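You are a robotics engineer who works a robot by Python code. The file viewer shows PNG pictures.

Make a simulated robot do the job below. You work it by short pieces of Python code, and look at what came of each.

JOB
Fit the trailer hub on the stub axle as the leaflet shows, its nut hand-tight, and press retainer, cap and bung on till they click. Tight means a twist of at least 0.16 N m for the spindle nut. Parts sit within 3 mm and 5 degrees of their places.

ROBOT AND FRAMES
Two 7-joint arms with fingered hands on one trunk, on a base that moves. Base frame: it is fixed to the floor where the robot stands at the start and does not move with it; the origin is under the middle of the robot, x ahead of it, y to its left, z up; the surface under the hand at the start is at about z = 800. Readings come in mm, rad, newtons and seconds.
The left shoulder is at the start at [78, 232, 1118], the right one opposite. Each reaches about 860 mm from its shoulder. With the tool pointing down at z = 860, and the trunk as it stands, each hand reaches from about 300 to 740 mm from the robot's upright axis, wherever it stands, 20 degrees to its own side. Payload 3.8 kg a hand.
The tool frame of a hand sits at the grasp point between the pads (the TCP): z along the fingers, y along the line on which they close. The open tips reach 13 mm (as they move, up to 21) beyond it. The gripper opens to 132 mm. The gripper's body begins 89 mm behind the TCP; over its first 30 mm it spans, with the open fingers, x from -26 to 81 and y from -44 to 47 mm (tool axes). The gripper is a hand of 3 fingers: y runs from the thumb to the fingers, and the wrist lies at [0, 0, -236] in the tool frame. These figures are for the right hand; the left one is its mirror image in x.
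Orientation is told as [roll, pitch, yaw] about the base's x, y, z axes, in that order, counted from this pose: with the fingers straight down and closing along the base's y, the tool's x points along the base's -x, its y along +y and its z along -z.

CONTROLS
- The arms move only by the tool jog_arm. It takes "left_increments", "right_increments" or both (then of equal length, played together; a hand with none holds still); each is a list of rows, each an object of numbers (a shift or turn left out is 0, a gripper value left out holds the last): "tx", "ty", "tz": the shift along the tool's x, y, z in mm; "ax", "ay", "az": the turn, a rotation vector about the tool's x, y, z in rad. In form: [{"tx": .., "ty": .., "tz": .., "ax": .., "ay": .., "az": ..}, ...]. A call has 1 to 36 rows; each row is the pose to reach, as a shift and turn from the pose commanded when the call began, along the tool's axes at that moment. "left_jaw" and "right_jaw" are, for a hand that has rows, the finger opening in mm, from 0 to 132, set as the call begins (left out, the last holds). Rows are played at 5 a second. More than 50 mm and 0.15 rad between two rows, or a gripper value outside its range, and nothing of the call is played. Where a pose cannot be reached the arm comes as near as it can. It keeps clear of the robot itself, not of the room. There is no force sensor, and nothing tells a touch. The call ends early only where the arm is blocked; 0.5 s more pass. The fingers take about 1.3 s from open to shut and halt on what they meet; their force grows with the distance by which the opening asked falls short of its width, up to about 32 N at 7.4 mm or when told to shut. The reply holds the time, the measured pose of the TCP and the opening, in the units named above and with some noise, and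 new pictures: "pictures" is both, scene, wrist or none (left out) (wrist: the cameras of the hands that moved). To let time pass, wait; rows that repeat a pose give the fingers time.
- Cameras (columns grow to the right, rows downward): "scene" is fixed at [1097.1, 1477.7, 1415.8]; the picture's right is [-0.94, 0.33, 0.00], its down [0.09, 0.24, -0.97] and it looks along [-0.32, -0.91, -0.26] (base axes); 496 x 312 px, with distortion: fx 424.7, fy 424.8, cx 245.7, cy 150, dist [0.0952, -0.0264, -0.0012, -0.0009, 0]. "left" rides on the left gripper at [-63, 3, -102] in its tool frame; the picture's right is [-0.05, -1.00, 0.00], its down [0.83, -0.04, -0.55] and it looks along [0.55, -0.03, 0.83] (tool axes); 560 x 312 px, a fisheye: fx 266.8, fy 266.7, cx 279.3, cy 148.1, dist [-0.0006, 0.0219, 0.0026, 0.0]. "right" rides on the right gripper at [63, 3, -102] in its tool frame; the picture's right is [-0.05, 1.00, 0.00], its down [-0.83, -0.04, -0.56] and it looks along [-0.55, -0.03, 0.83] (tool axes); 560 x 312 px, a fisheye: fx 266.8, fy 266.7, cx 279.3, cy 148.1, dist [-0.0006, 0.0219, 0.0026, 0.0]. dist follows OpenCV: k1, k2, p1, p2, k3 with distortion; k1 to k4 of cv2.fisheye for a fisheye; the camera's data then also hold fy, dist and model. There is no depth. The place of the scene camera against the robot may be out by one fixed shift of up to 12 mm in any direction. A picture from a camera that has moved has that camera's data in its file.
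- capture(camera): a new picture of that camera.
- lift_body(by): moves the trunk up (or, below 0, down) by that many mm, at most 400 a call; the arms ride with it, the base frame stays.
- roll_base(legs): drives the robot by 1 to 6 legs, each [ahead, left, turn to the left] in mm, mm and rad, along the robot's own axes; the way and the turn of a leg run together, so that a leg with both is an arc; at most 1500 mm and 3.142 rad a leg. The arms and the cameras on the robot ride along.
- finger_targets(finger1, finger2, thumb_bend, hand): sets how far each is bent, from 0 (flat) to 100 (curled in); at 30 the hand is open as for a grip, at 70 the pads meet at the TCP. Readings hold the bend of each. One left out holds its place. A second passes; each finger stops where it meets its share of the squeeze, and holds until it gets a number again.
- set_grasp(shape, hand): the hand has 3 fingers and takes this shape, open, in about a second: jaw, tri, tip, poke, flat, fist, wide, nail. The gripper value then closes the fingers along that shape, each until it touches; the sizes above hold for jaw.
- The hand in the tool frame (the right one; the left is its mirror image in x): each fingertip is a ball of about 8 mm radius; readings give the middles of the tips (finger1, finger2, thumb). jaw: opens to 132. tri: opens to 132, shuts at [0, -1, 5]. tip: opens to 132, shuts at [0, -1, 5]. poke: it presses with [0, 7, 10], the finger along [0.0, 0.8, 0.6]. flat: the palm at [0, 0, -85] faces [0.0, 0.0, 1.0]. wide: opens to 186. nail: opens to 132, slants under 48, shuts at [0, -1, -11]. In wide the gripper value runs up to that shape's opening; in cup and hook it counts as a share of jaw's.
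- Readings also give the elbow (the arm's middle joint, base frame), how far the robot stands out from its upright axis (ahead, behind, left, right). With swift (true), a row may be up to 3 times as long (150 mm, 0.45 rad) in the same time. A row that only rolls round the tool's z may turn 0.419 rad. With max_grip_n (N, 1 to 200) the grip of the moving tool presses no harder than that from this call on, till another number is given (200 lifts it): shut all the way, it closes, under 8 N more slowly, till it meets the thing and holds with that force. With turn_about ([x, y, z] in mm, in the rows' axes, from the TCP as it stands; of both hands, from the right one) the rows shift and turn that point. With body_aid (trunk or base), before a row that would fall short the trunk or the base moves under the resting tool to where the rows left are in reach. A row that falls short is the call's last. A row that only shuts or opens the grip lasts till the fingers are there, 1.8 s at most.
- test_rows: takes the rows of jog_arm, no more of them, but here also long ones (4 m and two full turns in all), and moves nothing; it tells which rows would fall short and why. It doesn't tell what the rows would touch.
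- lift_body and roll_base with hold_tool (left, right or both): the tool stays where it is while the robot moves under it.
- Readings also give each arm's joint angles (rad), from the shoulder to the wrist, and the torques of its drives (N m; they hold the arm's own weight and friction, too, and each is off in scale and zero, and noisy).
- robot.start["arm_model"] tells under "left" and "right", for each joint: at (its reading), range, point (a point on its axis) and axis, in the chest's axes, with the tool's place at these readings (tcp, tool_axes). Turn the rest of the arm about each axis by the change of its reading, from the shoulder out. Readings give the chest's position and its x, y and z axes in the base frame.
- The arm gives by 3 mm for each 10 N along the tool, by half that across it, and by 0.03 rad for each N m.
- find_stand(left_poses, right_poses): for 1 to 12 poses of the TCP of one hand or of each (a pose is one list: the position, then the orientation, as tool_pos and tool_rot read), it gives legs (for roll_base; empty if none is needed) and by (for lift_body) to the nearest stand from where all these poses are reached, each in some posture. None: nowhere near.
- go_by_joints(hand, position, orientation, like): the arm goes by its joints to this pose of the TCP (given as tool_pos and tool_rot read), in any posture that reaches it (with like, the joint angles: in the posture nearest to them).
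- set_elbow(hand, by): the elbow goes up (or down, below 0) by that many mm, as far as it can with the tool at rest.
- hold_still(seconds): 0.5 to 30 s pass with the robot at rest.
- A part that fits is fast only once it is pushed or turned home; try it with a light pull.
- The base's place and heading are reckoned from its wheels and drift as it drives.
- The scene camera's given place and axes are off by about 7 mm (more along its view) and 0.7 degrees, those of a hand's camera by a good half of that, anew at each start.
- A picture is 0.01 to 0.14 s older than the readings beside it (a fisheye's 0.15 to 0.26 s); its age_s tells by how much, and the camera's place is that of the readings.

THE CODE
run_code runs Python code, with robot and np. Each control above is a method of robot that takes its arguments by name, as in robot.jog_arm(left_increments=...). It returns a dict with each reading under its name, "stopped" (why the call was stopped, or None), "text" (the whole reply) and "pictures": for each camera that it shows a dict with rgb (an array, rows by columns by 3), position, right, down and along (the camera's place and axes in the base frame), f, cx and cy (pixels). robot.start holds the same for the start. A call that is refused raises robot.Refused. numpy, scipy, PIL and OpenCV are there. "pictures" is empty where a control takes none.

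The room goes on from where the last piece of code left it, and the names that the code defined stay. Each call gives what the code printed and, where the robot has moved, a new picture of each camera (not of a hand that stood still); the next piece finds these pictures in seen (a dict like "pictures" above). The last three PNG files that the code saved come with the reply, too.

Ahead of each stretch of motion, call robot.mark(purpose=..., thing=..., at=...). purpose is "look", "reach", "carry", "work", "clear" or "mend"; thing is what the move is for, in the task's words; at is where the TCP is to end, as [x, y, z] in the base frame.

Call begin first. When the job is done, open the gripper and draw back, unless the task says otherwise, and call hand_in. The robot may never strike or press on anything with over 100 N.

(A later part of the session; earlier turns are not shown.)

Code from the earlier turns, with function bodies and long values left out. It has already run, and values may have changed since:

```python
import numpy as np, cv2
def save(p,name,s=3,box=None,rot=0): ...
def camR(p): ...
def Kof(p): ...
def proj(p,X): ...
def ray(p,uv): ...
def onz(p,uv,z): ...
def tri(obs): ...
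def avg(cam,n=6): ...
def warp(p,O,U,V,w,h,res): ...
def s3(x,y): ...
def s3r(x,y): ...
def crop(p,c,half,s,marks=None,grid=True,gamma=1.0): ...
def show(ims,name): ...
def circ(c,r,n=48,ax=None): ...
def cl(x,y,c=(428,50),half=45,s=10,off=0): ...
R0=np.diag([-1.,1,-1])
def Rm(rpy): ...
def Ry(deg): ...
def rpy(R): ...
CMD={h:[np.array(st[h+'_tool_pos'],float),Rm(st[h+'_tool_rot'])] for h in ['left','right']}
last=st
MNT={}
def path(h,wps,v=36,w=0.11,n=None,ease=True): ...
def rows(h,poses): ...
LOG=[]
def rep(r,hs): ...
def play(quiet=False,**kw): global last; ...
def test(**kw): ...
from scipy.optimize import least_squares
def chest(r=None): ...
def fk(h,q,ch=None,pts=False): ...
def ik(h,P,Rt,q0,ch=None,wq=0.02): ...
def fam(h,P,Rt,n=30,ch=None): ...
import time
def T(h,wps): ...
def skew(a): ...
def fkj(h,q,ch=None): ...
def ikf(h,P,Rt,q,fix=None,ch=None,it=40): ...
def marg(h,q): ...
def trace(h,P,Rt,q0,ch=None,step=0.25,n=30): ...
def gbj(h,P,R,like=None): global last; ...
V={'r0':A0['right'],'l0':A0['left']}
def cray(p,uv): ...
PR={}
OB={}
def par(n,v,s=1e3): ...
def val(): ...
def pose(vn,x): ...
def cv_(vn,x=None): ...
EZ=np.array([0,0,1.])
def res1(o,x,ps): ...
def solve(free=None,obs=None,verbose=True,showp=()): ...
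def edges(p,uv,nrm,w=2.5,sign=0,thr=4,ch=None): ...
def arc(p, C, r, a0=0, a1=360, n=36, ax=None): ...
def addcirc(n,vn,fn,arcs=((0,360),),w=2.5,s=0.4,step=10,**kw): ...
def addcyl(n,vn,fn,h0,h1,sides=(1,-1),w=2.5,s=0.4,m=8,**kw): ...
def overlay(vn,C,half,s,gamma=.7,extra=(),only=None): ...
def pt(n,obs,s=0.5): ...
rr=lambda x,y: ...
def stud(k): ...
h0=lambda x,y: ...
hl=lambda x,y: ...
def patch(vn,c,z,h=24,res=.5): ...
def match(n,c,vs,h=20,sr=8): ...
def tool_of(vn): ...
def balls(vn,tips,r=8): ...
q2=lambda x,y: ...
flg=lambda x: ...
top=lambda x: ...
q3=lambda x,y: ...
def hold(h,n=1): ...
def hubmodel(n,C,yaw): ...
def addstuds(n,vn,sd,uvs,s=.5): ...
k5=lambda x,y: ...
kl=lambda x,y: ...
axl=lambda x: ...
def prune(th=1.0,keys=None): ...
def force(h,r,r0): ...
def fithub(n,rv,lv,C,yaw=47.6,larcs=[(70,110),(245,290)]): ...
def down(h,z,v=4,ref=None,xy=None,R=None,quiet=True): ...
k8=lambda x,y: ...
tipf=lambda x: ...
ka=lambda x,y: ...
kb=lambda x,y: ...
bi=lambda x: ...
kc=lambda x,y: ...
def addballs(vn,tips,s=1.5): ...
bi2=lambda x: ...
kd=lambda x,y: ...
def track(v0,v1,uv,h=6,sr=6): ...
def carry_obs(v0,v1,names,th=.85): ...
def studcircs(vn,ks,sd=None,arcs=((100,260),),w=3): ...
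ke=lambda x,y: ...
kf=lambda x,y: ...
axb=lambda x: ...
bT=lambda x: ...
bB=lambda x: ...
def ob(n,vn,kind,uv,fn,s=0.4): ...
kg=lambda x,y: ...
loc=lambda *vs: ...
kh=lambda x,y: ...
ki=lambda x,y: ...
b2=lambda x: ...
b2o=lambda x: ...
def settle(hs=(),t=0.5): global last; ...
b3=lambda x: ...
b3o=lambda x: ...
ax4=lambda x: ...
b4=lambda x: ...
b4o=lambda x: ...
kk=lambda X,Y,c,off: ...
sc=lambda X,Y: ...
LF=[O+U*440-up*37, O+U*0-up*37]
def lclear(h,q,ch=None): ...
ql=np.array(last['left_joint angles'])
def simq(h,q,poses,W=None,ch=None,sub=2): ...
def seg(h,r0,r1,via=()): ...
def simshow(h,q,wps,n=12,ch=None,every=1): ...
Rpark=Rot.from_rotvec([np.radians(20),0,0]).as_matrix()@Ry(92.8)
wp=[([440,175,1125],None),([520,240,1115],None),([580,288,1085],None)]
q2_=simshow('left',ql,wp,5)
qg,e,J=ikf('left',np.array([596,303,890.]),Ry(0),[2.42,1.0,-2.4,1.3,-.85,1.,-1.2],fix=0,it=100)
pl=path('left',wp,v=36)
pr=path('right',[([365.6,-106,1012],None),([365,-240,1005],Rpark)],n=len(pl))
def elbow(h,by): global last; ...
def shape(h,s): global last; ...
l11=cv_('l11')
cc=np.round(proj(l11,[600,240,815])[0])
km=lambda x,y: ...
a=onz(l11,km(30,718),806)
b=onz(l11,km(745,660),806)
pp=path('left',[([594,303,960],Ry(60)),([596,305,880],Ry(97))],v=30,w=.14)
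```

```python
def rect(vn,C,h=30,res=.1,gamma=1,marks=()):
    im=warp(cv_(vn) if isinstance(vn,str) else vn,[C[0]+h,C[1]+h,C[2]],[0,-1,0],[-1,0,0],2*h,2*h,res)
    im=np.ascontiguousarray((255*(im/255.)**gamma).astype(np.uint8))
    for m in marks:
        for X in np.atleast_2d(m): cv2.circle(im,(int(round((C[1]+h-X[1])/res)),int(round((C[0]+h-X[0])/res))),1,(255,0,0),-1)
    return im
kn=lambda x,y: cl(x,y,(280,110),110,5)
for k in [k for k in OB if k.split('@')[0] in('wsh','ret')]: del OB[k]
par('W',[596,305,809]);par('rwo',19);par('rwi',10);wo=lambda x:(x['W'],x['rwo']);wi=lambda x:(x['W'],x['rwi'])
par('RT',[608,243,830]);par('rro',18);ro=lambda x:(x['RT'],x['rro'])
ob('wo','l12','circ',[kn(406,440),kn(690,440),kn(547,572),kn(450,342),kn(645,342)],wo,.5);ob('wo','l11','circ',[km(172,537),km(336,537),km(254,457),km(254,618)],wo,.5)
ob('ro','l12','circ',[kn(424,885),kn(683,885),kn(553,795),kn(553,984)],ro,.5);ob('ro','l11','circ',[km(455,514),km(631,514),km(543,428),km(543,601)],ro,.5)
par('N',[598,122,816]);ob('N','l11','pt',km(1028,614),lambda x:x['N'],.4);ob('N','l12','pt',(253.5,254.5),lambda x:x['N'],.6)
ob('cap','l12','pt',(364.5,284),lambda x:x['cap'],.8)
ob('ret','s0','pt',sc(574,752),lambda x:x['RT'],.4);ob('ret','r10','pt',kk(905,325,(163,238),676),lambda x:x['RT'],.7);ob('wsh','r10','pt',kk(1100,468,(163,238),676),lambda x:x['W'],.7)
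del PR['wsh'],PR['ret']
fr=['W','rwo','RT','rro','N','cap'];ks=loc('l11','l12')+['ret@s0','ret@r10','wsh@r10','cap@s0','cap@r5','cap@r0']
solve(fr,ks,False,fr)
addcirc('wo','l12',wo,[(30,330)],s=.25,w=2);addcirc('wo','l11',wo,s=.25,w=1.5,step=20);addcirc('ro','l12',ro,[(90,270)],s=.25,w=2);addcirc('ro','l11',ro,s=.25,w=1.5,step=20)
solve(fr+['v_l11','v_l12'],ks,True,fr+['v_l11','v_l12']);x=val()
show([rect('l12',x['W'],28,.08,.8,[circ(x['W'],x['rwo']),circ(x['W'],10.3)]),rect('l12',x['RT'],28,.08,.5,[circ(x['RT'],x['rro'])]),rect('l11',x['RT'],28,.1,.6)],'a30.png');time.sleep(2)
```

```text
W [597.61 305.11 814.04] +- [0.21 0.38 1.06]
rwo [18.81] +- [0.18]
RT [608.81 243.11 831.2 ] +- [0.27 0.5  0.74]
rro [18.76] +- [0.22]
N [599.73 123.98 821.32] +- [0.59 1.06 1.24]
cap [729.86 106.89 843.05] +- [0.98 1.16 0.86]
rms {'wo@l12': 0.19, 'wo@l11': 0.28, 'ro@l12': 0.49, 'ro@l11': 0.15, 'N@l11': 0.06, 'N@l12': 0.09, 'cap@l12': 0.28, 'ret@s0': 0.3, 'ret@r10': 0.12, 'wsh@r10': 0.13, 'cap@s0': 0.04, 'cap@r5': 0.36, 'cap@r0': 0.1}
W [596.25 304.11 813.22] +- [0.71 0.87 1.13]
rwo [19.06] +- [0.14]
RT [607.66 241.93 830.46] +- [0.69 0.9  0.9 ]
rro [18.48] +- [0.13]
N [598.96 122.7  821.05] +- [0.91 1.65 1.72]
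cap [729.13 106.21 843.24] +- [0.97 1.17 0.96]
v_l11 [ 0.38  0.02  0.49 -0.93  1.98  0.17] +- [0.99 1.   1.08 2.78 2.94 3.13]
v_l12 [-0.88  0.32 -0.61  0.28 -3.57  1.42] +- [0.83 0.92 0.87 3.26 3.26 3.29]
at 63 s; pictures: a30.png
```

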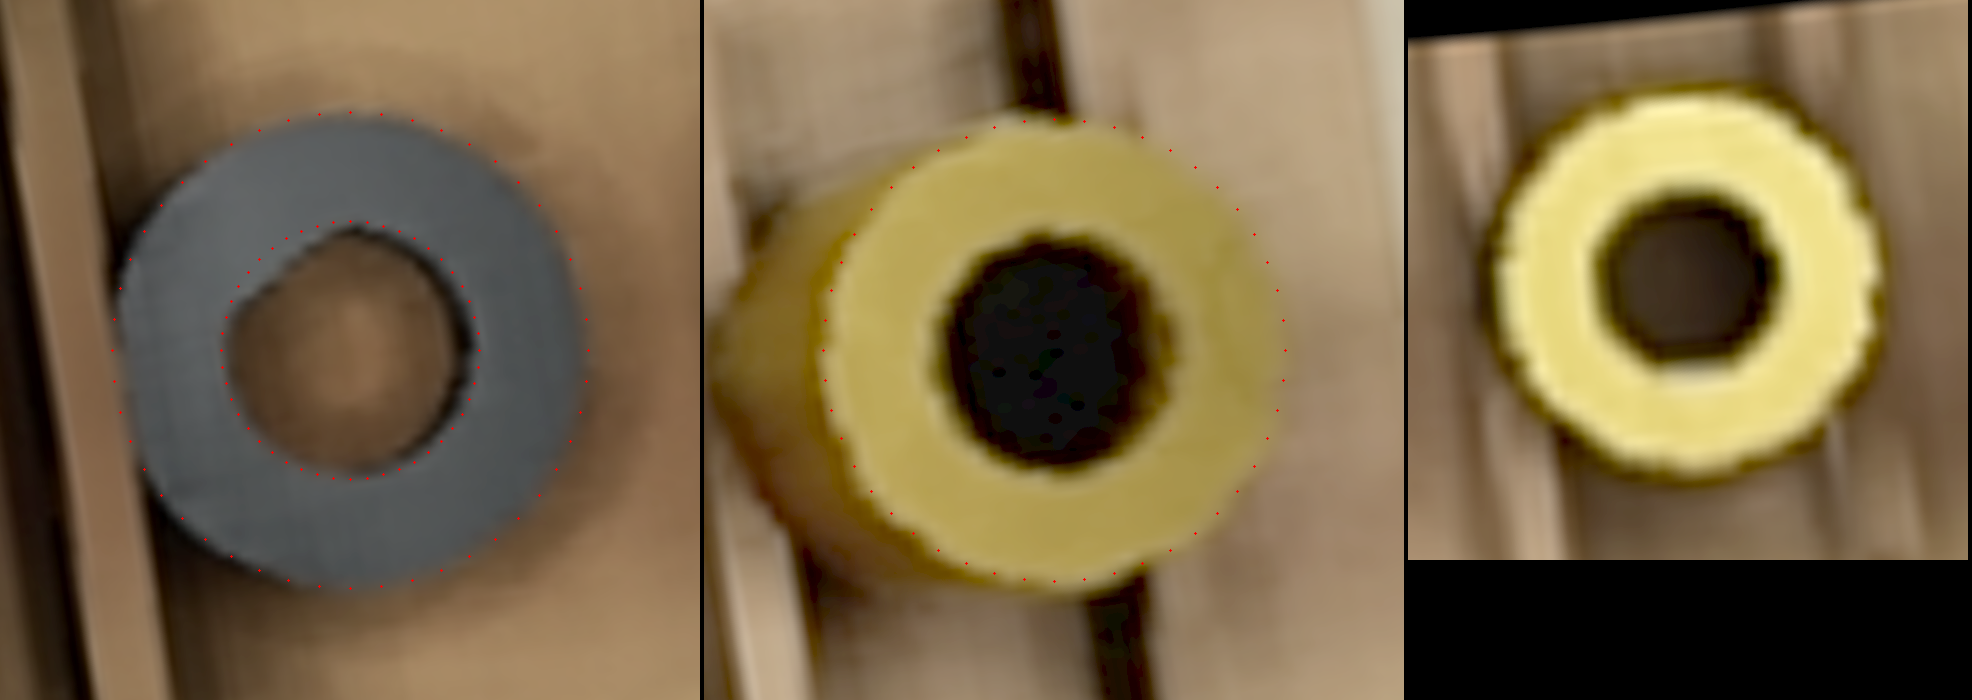

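```python
ql=np.array(last['left_joint angles'])
Rw=Ry(98.5);Wc=val()['W'];Gw=Wc-Rw[:,1]*2-Rw[:,0]*(-2.5);print(Gw,Rw[:,0])
simshow('left',ql,[([Gw[0],Gw[1],805],Rw)],2)
for q1 in [2.4,2.48]:
    q,e,J=ikf('left',CMD['left'][0],CMD['left'][1],ql+np.array([q1-ql[0],0,-(q1-ql[0])*2,0,0,0,0]),fix=0);print(q,e,J[3]);simshow('left',q,[([Gw[0],Gw[1],805],Rw)],1)
p=cv_('l12');S_=avg('scene',6);V['s1']=S_
_,_,J,_=fkj('left',ql)
show([overlay('s1',(295,130),70,7,.8,[np.linspace(J[3],J[4],5),np.linspace(J[4],J[5],12),np.linspace(LF[0],LF[1],20)])],'a31.png');time.sleep(2)
```

```text
[598.6  301.93 813.22] [ 0.15 -0.99  0.  ]
   [597. 303. 842.] [ 2.22  1.09 -2.17  1.33 -1.02  1.08  0.58] elb [ 343.  397. 1207.] clear 83 marg 0.39
   [599. 302. 805.] [ 2.14  1.05 -2.17  1.31 -1.03  1.01  0.59] elb [ 353.  391. 1187.] clear 60 marg 0.39
[ 2.4   1.05 -2.4   1.34 -0.83  1.05  0.48] 0.00039117438669379064 [ 337.23  377.47 1247.75]
   [599. 302. 805.] [ 2.25  0.98 -2.4   1.3  -0.83  0.91  0.5 ] elb [ 359.  368. 1208.] clear 71 marg 0.16
[ 2.48  0.96 -2.6   1.34 -0.63  0.97  0.37] 0.02389874774694807 [ 340.87  351.71 1265.42]
   [599. 302. 805.] [ 2.32  0.9  -2.59  1.3  -0.62  0.84  0.39] elb [ 364.  343. 1223.] clear 77 marg -0.02
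at 63 s; pictures: a31.png
```

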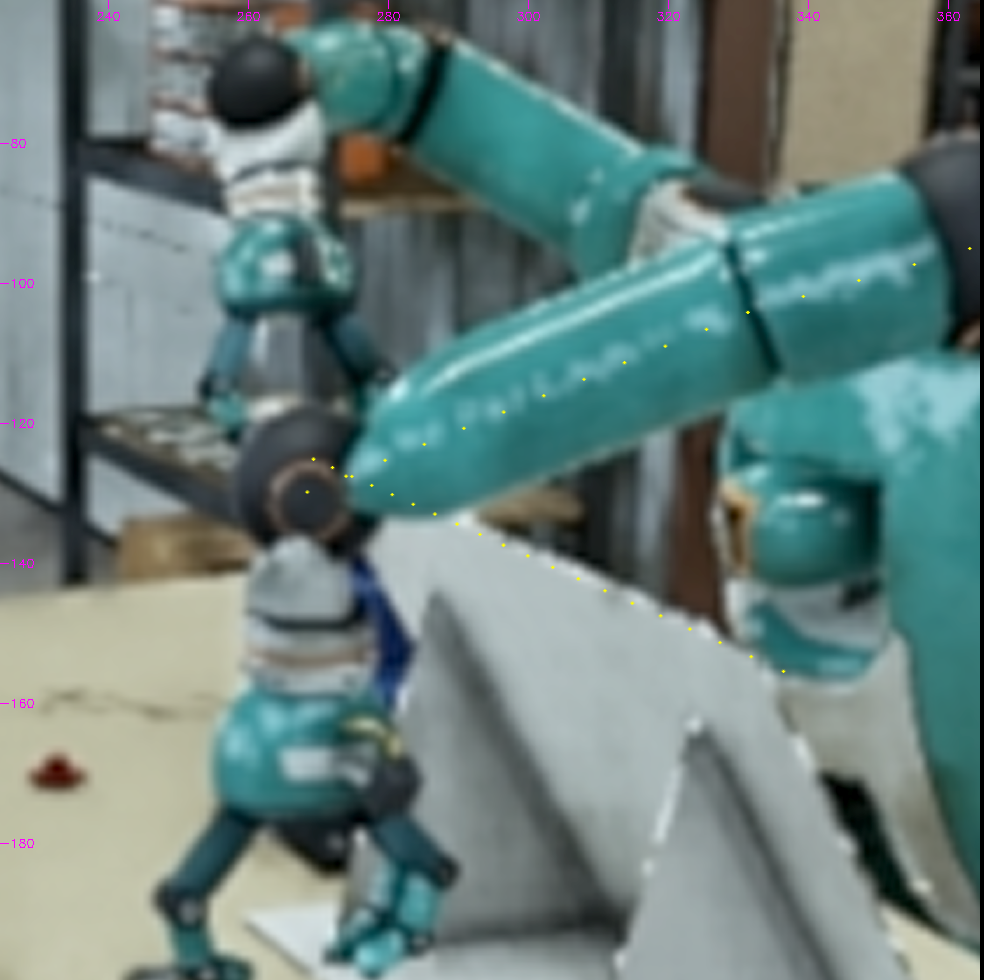

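```python
play(left=path('left',[([Gw[0]+.5,Gw[1],820],Rw)],v=14),quiet=True);settle(['left']);r_free=last
print('clear',lclear('left',np.array(last['left_joint angles'])))
V['l13']=avg('left',6)
for w in [5,2]:
    addcirc('wo','l13',wo,[(50,310)],s=.25,w=w);addcirc('ro','l13',ro,[(90,270)],s=.25,w=w)
    fr=['W','rwo','RT','rro','N','v_l11','v_l12','v_l13'];solve(fr,loc('l11','l12','l13')+['ret@s0','ret@r10','wsh@r10'],w<3,fr if w<3 else ())
def true_tool(vn):
    x=val();h={'r':'right','l':'left'}[vn[0]];p=V[vn];Rc=camR(p);d=x['he_'+vn[0]]
    cm=MNT[h][0]+MNT[h][1]@d[:3];Rm_=MNT[h][1]@cv2.Rodrigues(np.array(d[3:]))[0]
    c,R=pose(vn,x);Rt=R@Rm_.T;return c-Rt@cm,Rt
P,Rt=true_tool('l13');print('washer in tool',Rt.T@(val()['W']-P),P)
show([overlay('l13',(280,140),120,5,.8)],'a32.png');time.sleep(2)
```

```text
left pos [600.5 302.8 821.8] err [1.4  0.87 1.8 ] rpy° [ 0.    0.17 98.26] w 48.5 bend [59.0, 59.0, 42.0]
   q [2.164, 1.073, -2.157, 1.312, -1.031, 1.045, 0.588] tq [16.59, 2.82, 3.47, -1.99, -0.05, 0.04, -0.02] elb [347.9, 395.5, 1193.8]
   t 65.0 stopped None chest [33.5, -0.1, 1101.5]
clear 69.33232960080669
rms {'wo@l12': 0.18, 'wo@l11': 0.28, 'ro@l12': 0.5, 'ro@l11': 0.15, 'N@l11': 0.06, 'N@l12': 0.09, 'cap@l12': 0.33, 'wo@l13': 0.43, 'ro@l13': 0.45, 'ret@s0': 0.39, 'ret@r10': 0.06, 'wsh@r10': 0.25}
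W [596.25 304.11 812.26] +- [0.58 0.7  0.96]
rwo [19.11] +- [0.13]
RT [607.74 241.88 829.88] +- [0.57 0.77 0.8 ]
rro [18.46] +- [0.12]
N [599.06 122.54 820.51] +- [0.79 1.59 1.61]
v_l11 [ 0.4  -0.13  0.66 -0.73  2.09 -0.04] +- [0.97 0.99 1.07 2.69 2.8  2.9 ]
v_l12 [-0.95 -0.13 -0.46 -0.09 -3.07  0.98] +- [0.76 0.81 0.73 2.99 3.15 2.81]
v_l13 [-0.04  1.17 -1.35 -1.69 -1.12  1.26] +- [0.7  0.75 0.67 3.3  3.41 2.89]
washer in tool [-1.85  3.27  9.55] [599.76 302.78 821.81]
at 65 s; pictures: scene, left, a32.png
```

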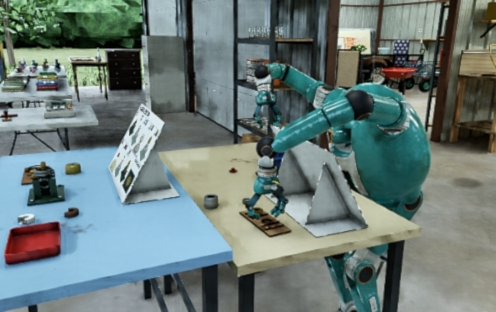

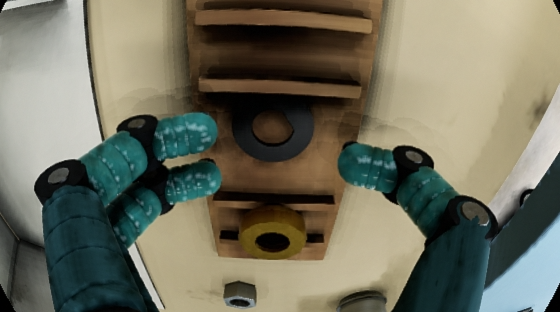

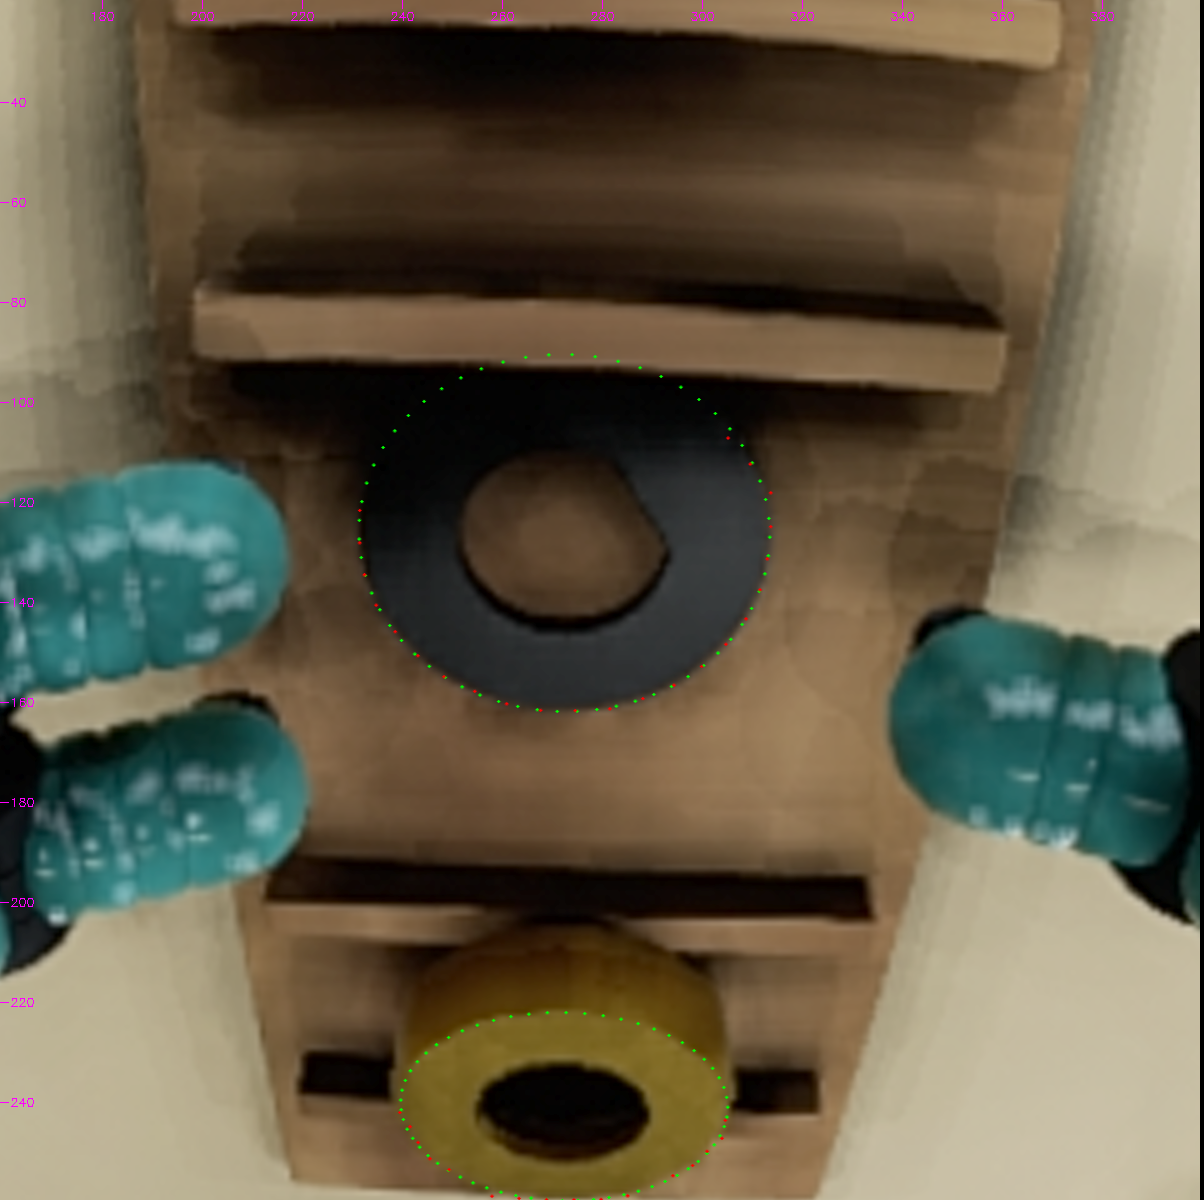

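```python
XYw=CMD['left'][0][:2]+Rw[:2,1]*1.0+Rw[:2,0]*.3
for z in [810,807.5,805.5,803.5,801.5]:
    F,e=down('left',z,4,r_free,XYw);print('  tips',last['left_fingertips'],'clear %.0f'%lclear('left',np.array(last['left_joint angles'])))
    if F[2]>4 or e[2]>2.6: break
V['l14']=avg('left',6);print(tool_of('l14')[0])
show([crop(V['l14'],(280,150),120,5,gamma=.6)],'a33.png');time.sleep(2)
```

```text
z 810.0 err [ 0.25 -0.99  1.6 ] F [-0.5 -0.   1.3] w 48.5 rpy [ 0.   0.2 98.3] 
  tips [[-11.9, 32.2, -11.4], [11.7, 31.2, -10.3], [0.3, -32.6, -11.5]] clear 63
z 807.5 err [-0.75  0.51  0.3 ] F [-0.3  0.2  1.4] w 48.5 rpy [ 0.   0.2 98.3] 
  tips [[-11.9, 32.2, -11.4], [11.7, 31.2, -10.3], [0.3, -32.6, -11.5]] clear 61
z 805.5 err [-0.15 -0.39  0.  ] F [-0.5  0.1  1.2] w 48.5 rpy [ 0.1  0.2 98.3] 
  tips [[-11.9, 32.2, -11.4], [11.7, 31.2, -10.3], [0.3, -32.6, -11.5]] clear 60
z 803.5 err [-0.75 -0.89  1.5 ] F [-0.1  0.4  2.7] w 48.6 rpy [ 0.1  0.2 98.3] 
  tips [[-11.9, 32.2, -11.4], [11.7, 31.2, -10.3], [0.3, -32.6, -11.5]] clear 60
z 801.5 err [-1.05 -0.89  3.4 ] F [0.4 0.5 6.1] w 48.3 rpy [ 0.1  0.2 98.3] 
  tips [[-12.0, 30.6, -11.6], [12.2, 31.1, -10.9], [0.3, -32.6, -11.5]] clear 59
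[598.88 301.08 804.78]
at 69 s; pictures: scene, left, a33.png
```

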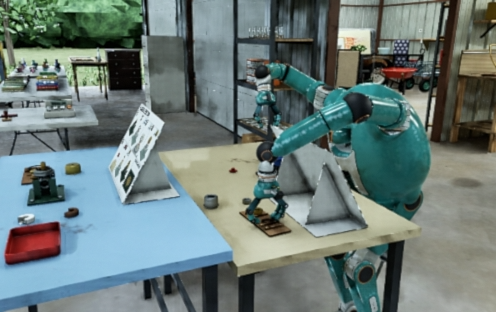

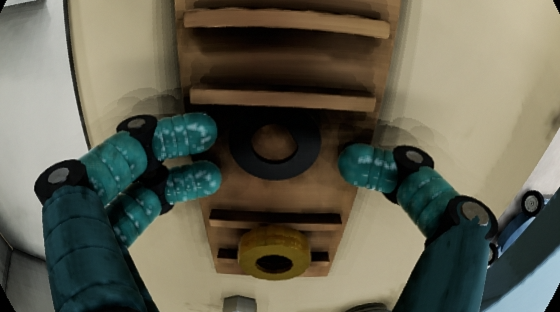

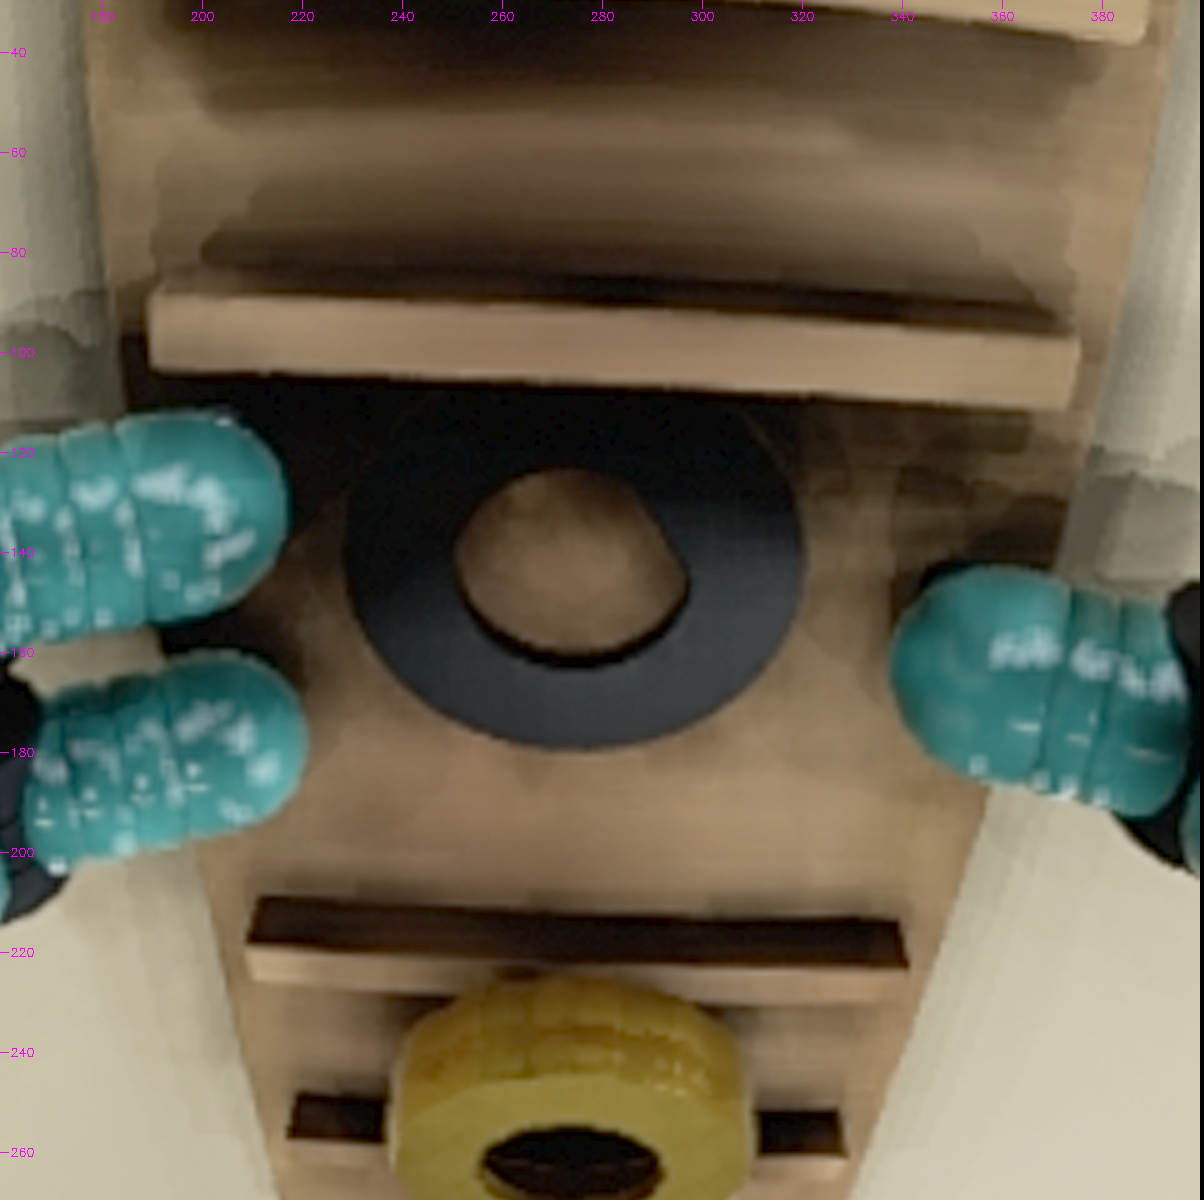

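```python
p=CMD['left'][0].copy();p[2]=803
play(left=[(p,Rw)]*2,left_jaw=0,max_grip_n=5);print(last['left_fingertips'])
V['l15']=avg('left',6)
show([crop(V['l15'],(280,150),100,6,gamma=.6)],'a34.png');time.sleep(2)
```

```text
left pos [597.9 300.6 804.4] err [-0.25 -0.89  1.4 ] rpy° [ 0.    0.17 98.26] w 34.1 bend [66.0, 66.0, 50.0]
   q [2.135, 1.063, -2.155, 1.312, -1.04, 1.016, 0.595] tq [14.49, 2.77, 2.28, -1.24, -0.13, -0.07, 0.06] elb [351.2, 396.3, 1186.7]
   t 69.6 stopped None chest [33.3, -0.2, 1101.5]
[[-12.8, 23.2, -11.3], [11.7, 22.0, -11.2], [0.2, -24.8, -11.4]]
at 70 s; pictures: scene, left, a34.png
```

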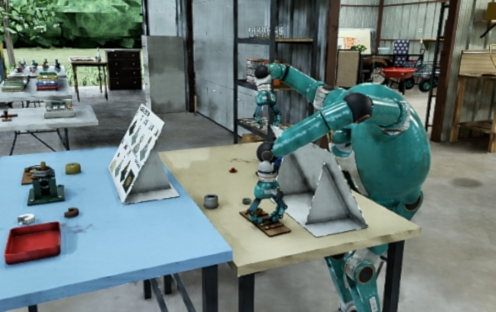

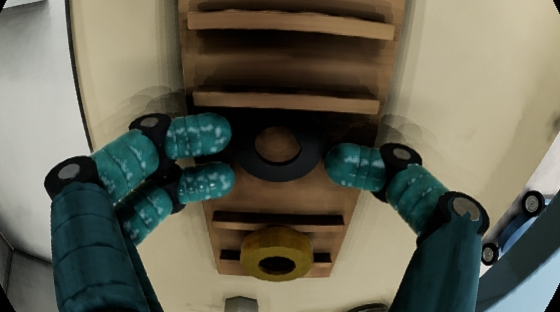

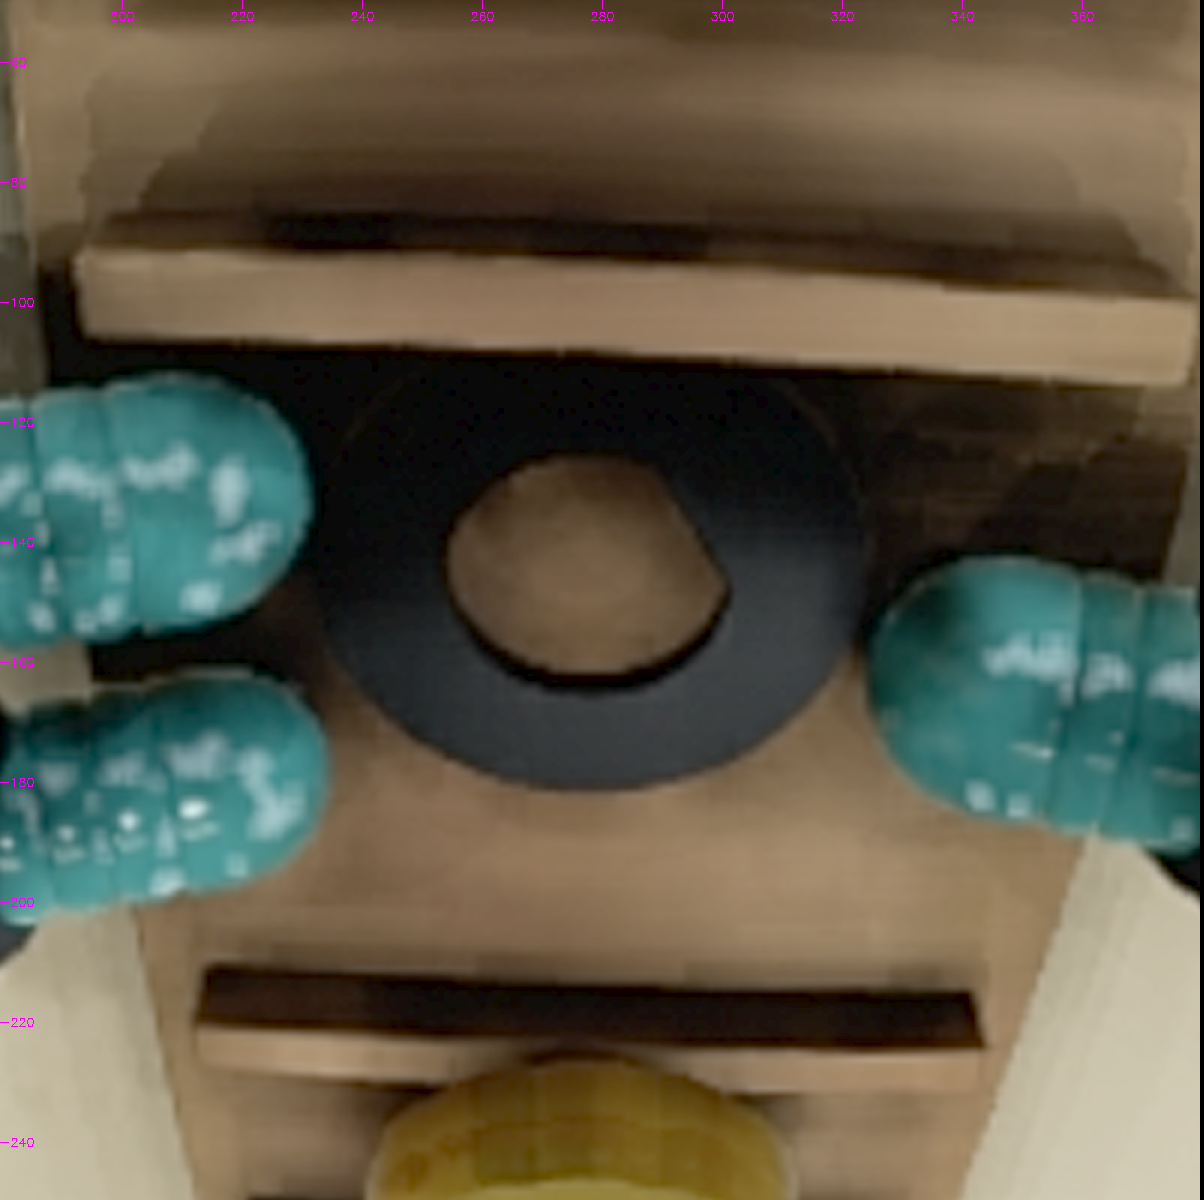

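```python
settle(['left']);print(last['left_fingertips'])
V['l15']=avg('left',4)
robot.mark(purpose='carry',thing='washer',at=[365,-105,966])
p=CMD['left'][0].copy()
play(left=[(p+[0,0,d],Rw) for d in [4,10,18,26,32]]);print(last['left_fingertips'])
V['l16']=avg('left',6)
show([crop(V['l15'],(280,150),80,6,gamma=.6),crop(V['l16'],(280,150),80,6,gamma=.6)],'a35.png');time.sleep(2)
```

```text
left pos [597.8 300.6 804.2] err [-0.35 -0.89  1.2 ] rpy° [ 0.    0.17 98.26] w 29.7 bend [66.0, 68.0, 47.0]
   q [2.135, 1.063, -2.155, 1.314, -1.042, 1.014, 0.597] tq [13.88, 2.0, 3.09, -1.94, -0.1, 0.04, -0.03] elb [351.2, 396.3, 1186.7]
   t 70.1 stopped None chest [33.3, -0.2, 1101.5]
[[-11.8, 22.0, -11.0], [12.8, 20.0, -10.7], [0.5, -26.1, -13.0]]
left pos [596.5 301.4 835.2] err [-1.65 -0.09  0.2 ] rpy° [ 0.    0.17 98.26] w 28.5 bend [66.0, 68.0, 48.0]
   q [2.189, 1.093, -2.145, 1.333, -1.04, 1.072, 0.6] tq [16.27, 2.24, 3.62, -2.11, -0.01, 0.07, -0.04] elb [346.9, 396.9, 1200.1]
   t 71.5 stopped None chest [33.5, -0.1, 1101.5]
[[-11.3, 22.9, -9.7], [11.7, 20.6, -11.6], [-0.1, -25.3, -11.7]]
at 72 s; pictures: scene, left, a35.png
```

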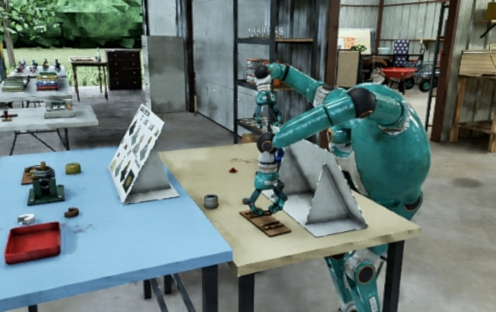

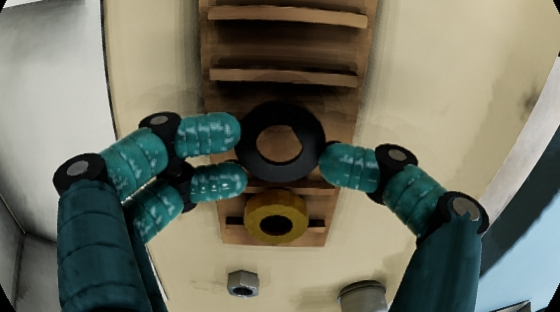

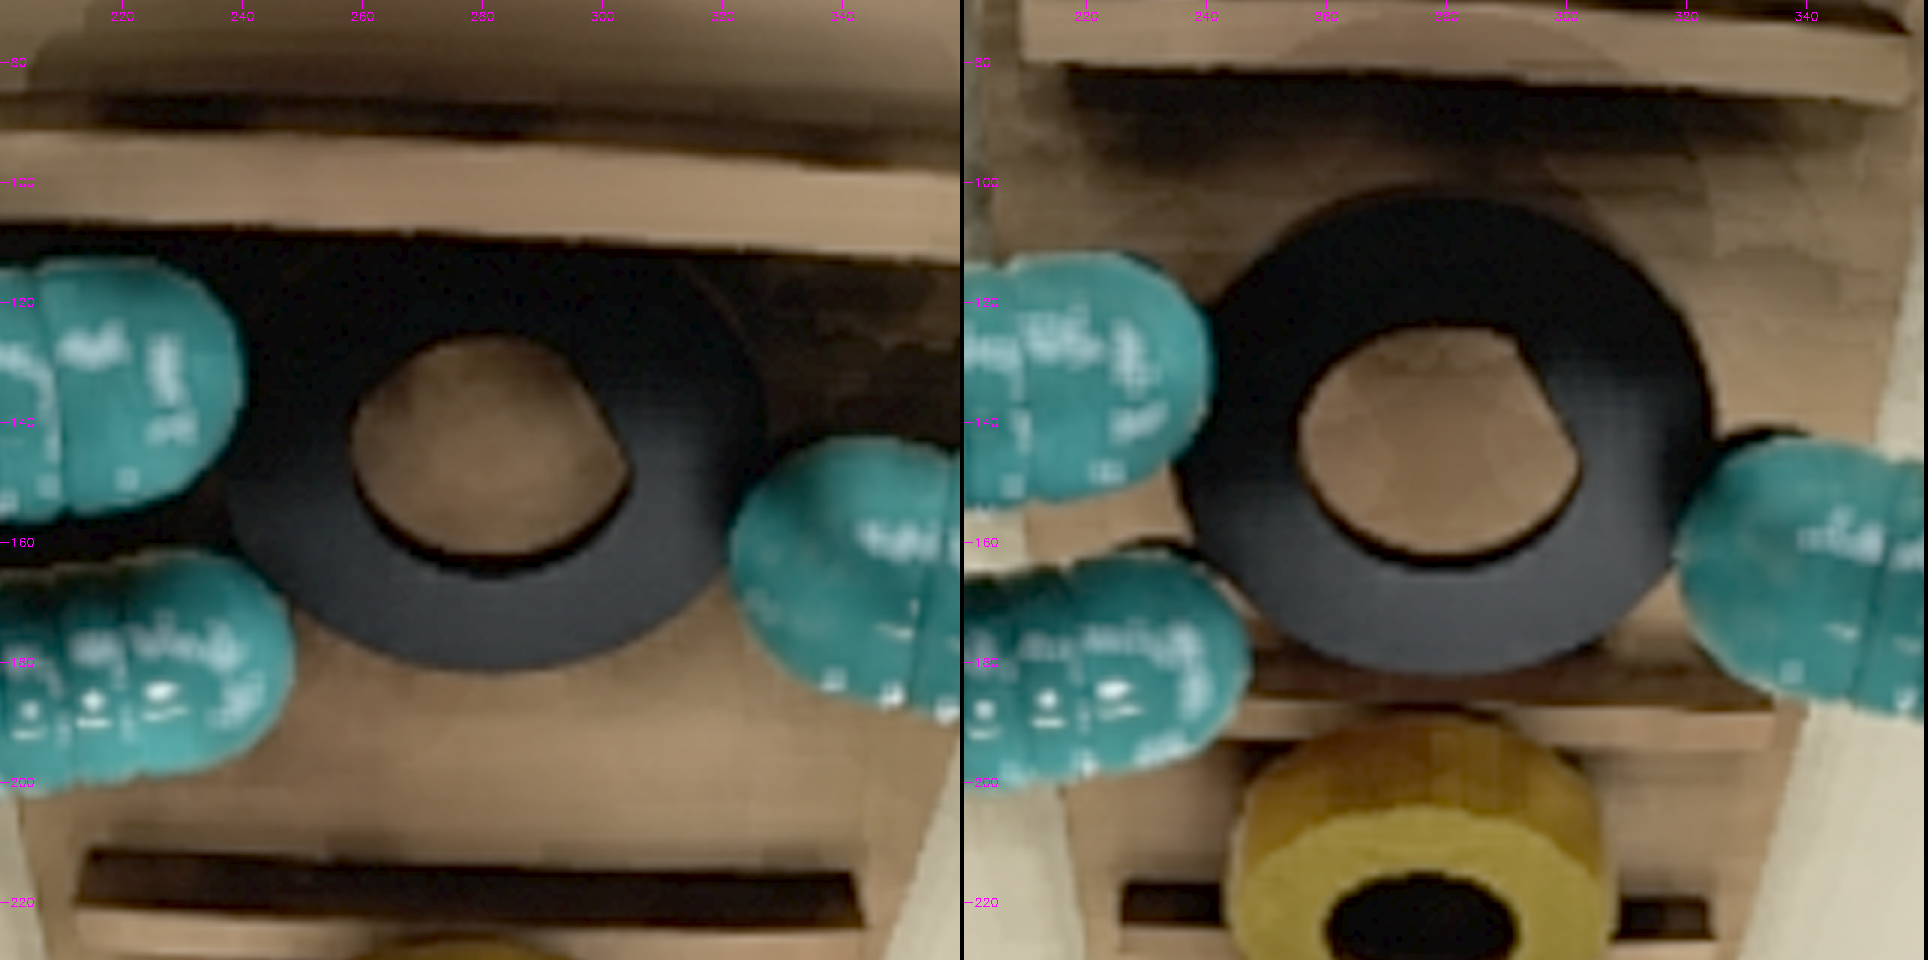

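```python
def toolcam(h,rgb):
    x=val();d=x['he_'+h[0]];cm=MNT[h][0]+MNT[h][1]@d[:3];Rm_=MNT[h][1]@cv2.Rodrigues(np.array(d[3:]))[0]
    p=dict(V['l0'] if h=='left' else V['r0']);cm=R0@cm;Rm_=R0@Rm_
    p.update(position=cm,right=Rm_[:,0],down=Rm_[:,1],along=Rm_[:,2],rgb=rgb);return p   # frame: hand at origin with yaw 0
def fitc(p,sets,C0,rs,tilt=True,rs_sig=.1):
    # sets: list of (pixels, radius index, dz)
    rc=[cray(p,s[0]) for s in sets];ps={'v':(p['position'],camR(p))};V['v']=p
    def f(z):
        a=cv2.Rodrigues(np.r_[z[3:5],0.])[0][:,2]
        return np.concatenate([res1(('v','circ',r,lambda x,s=s:(z[:3]+a*s[2],z[5+s[1]],a),1,None),None,ps)/.3/np.sqrt(max(1,len(r)/8)) for r,s in zip(rc,sets)]+[z[3:5]/(.08 if tilt else 1e-4),(z[5:]-rs)/np.array(rs_sig)])
    s=least_squares(f,np.r_[C0,0,0,rs],loss='soft_l1');return s.x,np.sqrt(np.diag(np.linalg.inv(s.jac.T@s.jac)))
def cedges(p,C,r,arcs,w=3,step=8,ax=None,**kw):
    return np.vstack([e for e in [edges(p,*arc(p,np.array(C,float),r,a0,a1,max(3,int((a1-a0)/step)),ax),w=w,**kw) for a0,a1 in arcs] if len(e)])
def onplane(p,uv,C,a=EZ):
    r=ray(p,uv);return p['position']+r*((C-p['position'])@a)/(r@a)
def flatdir(p,C,az,d,half=4,a=EZ,w=2,**kw):
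    for it in range(3):
        n=np.array([np.cos(np.radians(az)),np.sin(np.radians(az)),0]);n=n-a*(n@a);t=np.cross(a,n);X=C+d*n+np.outer(np.linspace(-half,half,13),t)
        uv=proj(p,X);tg=proj(p,X+t*.1)-uv;nr=np.stack([tg[:,1],-tg[:,0]],1);nr/=np.linalg.norm(nr,axis=1)[:,None];nr*=np.sign(np.sum(nr*(proj(p,X+n*.1)-uv),1))[:,None]
        E=edges(p,uv,nr,w=w,**kw);Q=np.array([onplane(p,e,C,a) for e in E])-C
        k,b=np.polyfit(Q@t,Q@n,1);az-=np.degrees(np.arctan(k));d=b
    return az,d,Q+C
pw=toolcam('left',V['l16']['rgb']);ko=lambda x,y: cl(x,y,(280,150),80,6,964)
z,_=fitc(pw,[(np.array([ko(1715,430),ko(1445,675),ko(1445,197),ko(1178,480),ko(1650,275)]),0,0)],[0,0,5],np.array([19.1]));print(z)
for it in range(2):
    a=cv2.Rodrigues(np.r_[z[3:5],0.])[0][:,2]
    Eo=cedges(pw,z[:3],19.1,[(55,85),(145,215),(258,272)],2.5,5,a);Ei=cedges(pw,z[:3],9.9,[(-100,10)],2,8,a)
    z,sd=fitc(pw,[(Eo,0,0),(Ei,1,0)],z[:3],np.array([19.1,9.9]),rs_sig=[.1,.3]);print(z[:3],np.degrees(z[3:5]),z[5:],sd)
a=cv2.Rodrigues(np.r_[z[3:5],0.])[0][:,2];WH=z.copy()
az,d,Q=flatdir(pw,z[:3],-64,8.2,3.5,a);print('flat in hand',az,d)
x=val()
print('flat on board',flatdir(cv_('l13'),x['W'],34,8.2,3.5)[:2])
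show([crop(pw,(280,150),60,8,[Eo,Ei,(proj(pw,Q),(0,255,0))],gamma=.6)],'a36.png')
show([rect(v,x['tip']-[0,0,dz],14,.05,.7) for v,dz in [('r10',0),('r8',0),('r19',0)]],'b36.png');time.sleep(2)
```

```text
[ 1.71 -0.28  3.92  0.04  0.09 19.1 ]
[3.13 0.11 5.74] [-1.    3.87] [19.11  9.33] [0.51 0.12 0.71 0.02 0.01 0.1  0.2 ]
[4.18 0.13 7.18] [0.26 3.02] [19.11  9.18] [0.64 0.16 0.89 0.02 0.01 0.1  0.22]
flat in hand -58.35221601154587 7.6751898782497525
flat on board (np.float64(41.82037609561279), np.float64(8.739899163136164))
at 72 s; pictures: a36.png, b36.png
```

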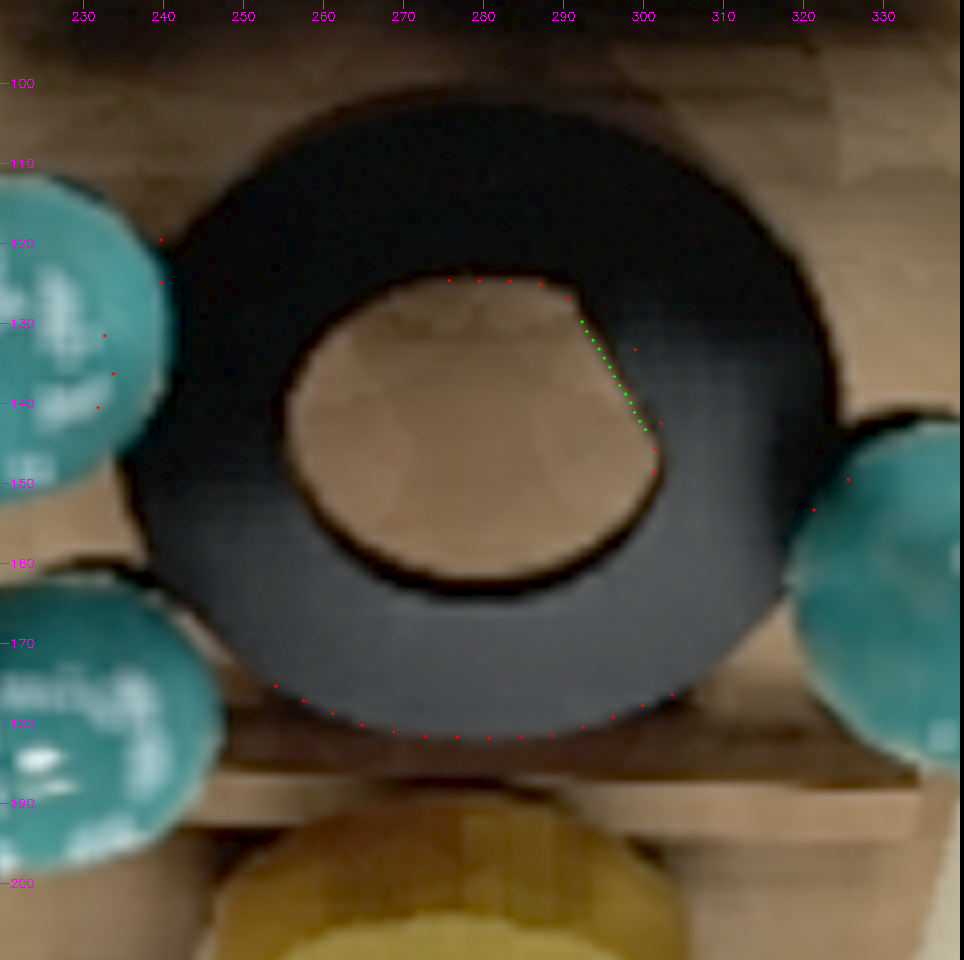

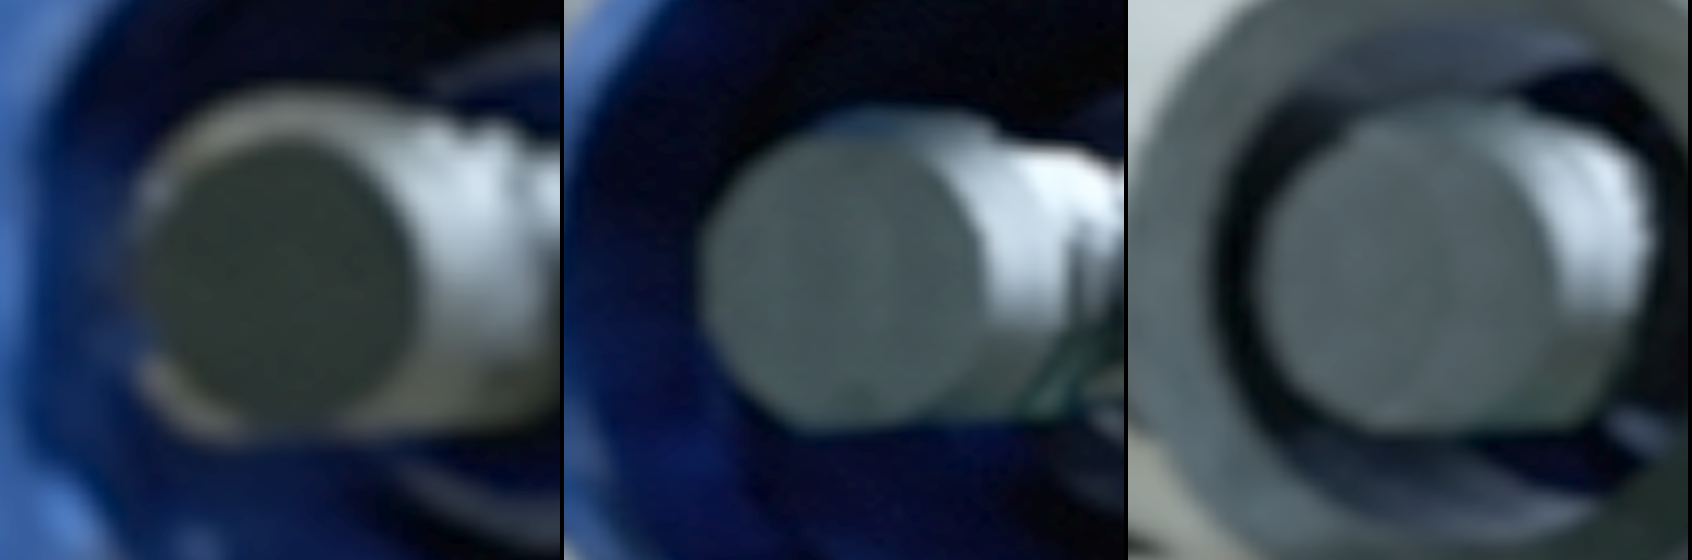

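```python
z=np.array([1.7,-.3,3.9,0,0,19.1,10.])
for it in range(3):
    a=cv2.Rodrigues(np.r_[z[3:5],0.])[0][:,2]
    Eo=cedges(pw,z[:3],19.1,[(88,108),(145,235),(272,300)],2.5,5,a);Ei=cedges(pw,z[:3],z[6],[(-20,100)],2,8,a)
    z,sd=fitc(pw,[(Eo,0,0),(Ei,1,0)],z[:3],np.array([19.1,10]),rs_sig=[.1,.3]);print(z[:3],np.degrees(z[3:5]),z[5:],sd)
a=cv2.Rodrigues(np.r_[z[3:5],0.])[0][:,2];WH=z.copy()
az,d,Q=flatdir(pw,z[:3],-60,8.2,3.5,a);print('flat in hand',az,d);WAZ=az
yawW=183-az-360;print('place yaw',yawW)
wp=[([594,296,960],Ry(70)),([575,235,1095],Ry(15)),([480,50,1112],Ry(-50)),([385,-85,1060],Ry(-100)),([365,-105,1005],Ry(yawW))]
pp=path('left',wp,v=36,w=.145);print(len(pp));test(left=pp)
simshow('left',last['left_joint angles'],wp,10)
show([crop(pw,(280,150),60,8,[Eo,Ei,(proj(pw,Q),(0,255,0))],gamma=.6)],'a37.png');time.sleep(2)
```

```text
[3.06 0.12 5.97] [-0.92  2.75] [19.11  9.65] [0.48 0.13 0.65 0.01 0.01 0.1  0.21]
[3.06 0.14 6.  ] [-0.7   2.69] [19.11  9.66] [0.47 0.12 0.64 0.01 0.01 0.1  0.21]
[3.14 0.15 6.11] [-0.74  2.63] [19.11  9.64] [0.47 0.12 0.64 0.01 0.01 0.1  0.21]
flat in hand -58.19648150041654 8.021023988226741
place yaw -118.80351849958345
33
left hand would fall short: row 26, 27, 28, 29, 30, 31, 32, 33 (row 26: joint 1, 7 at its end (1 is at the shoulder); short by 7.0 mm and 1.257 rad; another posture of the arm reaches the last pose; with body_aid the robot looks for a place from which the rows are in reach)
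left fingertips at the last pose, as now bent (base frame): [[379.0, -126.0, 1015.0], [389.0, -104.0, 1016.0], [343.0, -93.0, 1017.0]]
   [595. 298. 936.] [ 2.34  1.16 -2.07  1.34 -1.04  1.29  0.23] elb [ 324.  405. 1239.] clear 136 marg 0.49
   [ 591.  287. 1009.] [ 2.43  1.17 -2.    1.29 -1.03  1.46 -0.13] elb [ 315.  401. 1262.] clear 134 marg 0.54
   [ 584.  262. 1069.] [ 2.5   1.13 -1.92  1.23 -1.01  1.6  -0.48] elb [ 313.  386. 1280.] clear 153 marg 0.40
   [ 573.  229. 1097.] [ 2.53  1.09 -1.85  1.24 -1.01  1.66 -0.78] elb [ 314.  373. 1289.] clear 163 marg 0.34
   [ 548.  175. 1105.] [ 2.54  1.05 -1.77  1.34 -1.    1.67 -0.99] elb [ 317.  359. 1297.] clear 153 marg 0.34
   [ 512.  105. 1111.] [ 2.56  0.97 -1.69  1.44 -0.97  1.65 -1.17] elb [ 323.  334. 1305.] clear 141 marg 0.35
   [ 474.   40. 1112.] [ 2.57  0.86 -1.6   1.49 -0.95  1.64 -1.36] elb [ 331.  300. 1310.] clear 135 marg 0.37
   [ 430.  -27. 1096.] [ 2.56  0.73 -1.51  1.54 -0.96  1.6  -1.54] elb [ 340.  257. 1308.] clear 138 marg 0.41
   [ 389.  -80. 1065.] [ 2.53  0.59 -1.45  1.59 -1.    1.54 -1.74] elb [ 350.  216. 1295.] clear 163 marg 0.44
   [ 365. -105. 1005.] [ 2.44  0.5  -1.44  1.67 -1.11  1.45 -1.98] elb [ 365.  193. 1263.] clear 170 marg 0.53
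at 72 s; pictures: scene, a37.png
```

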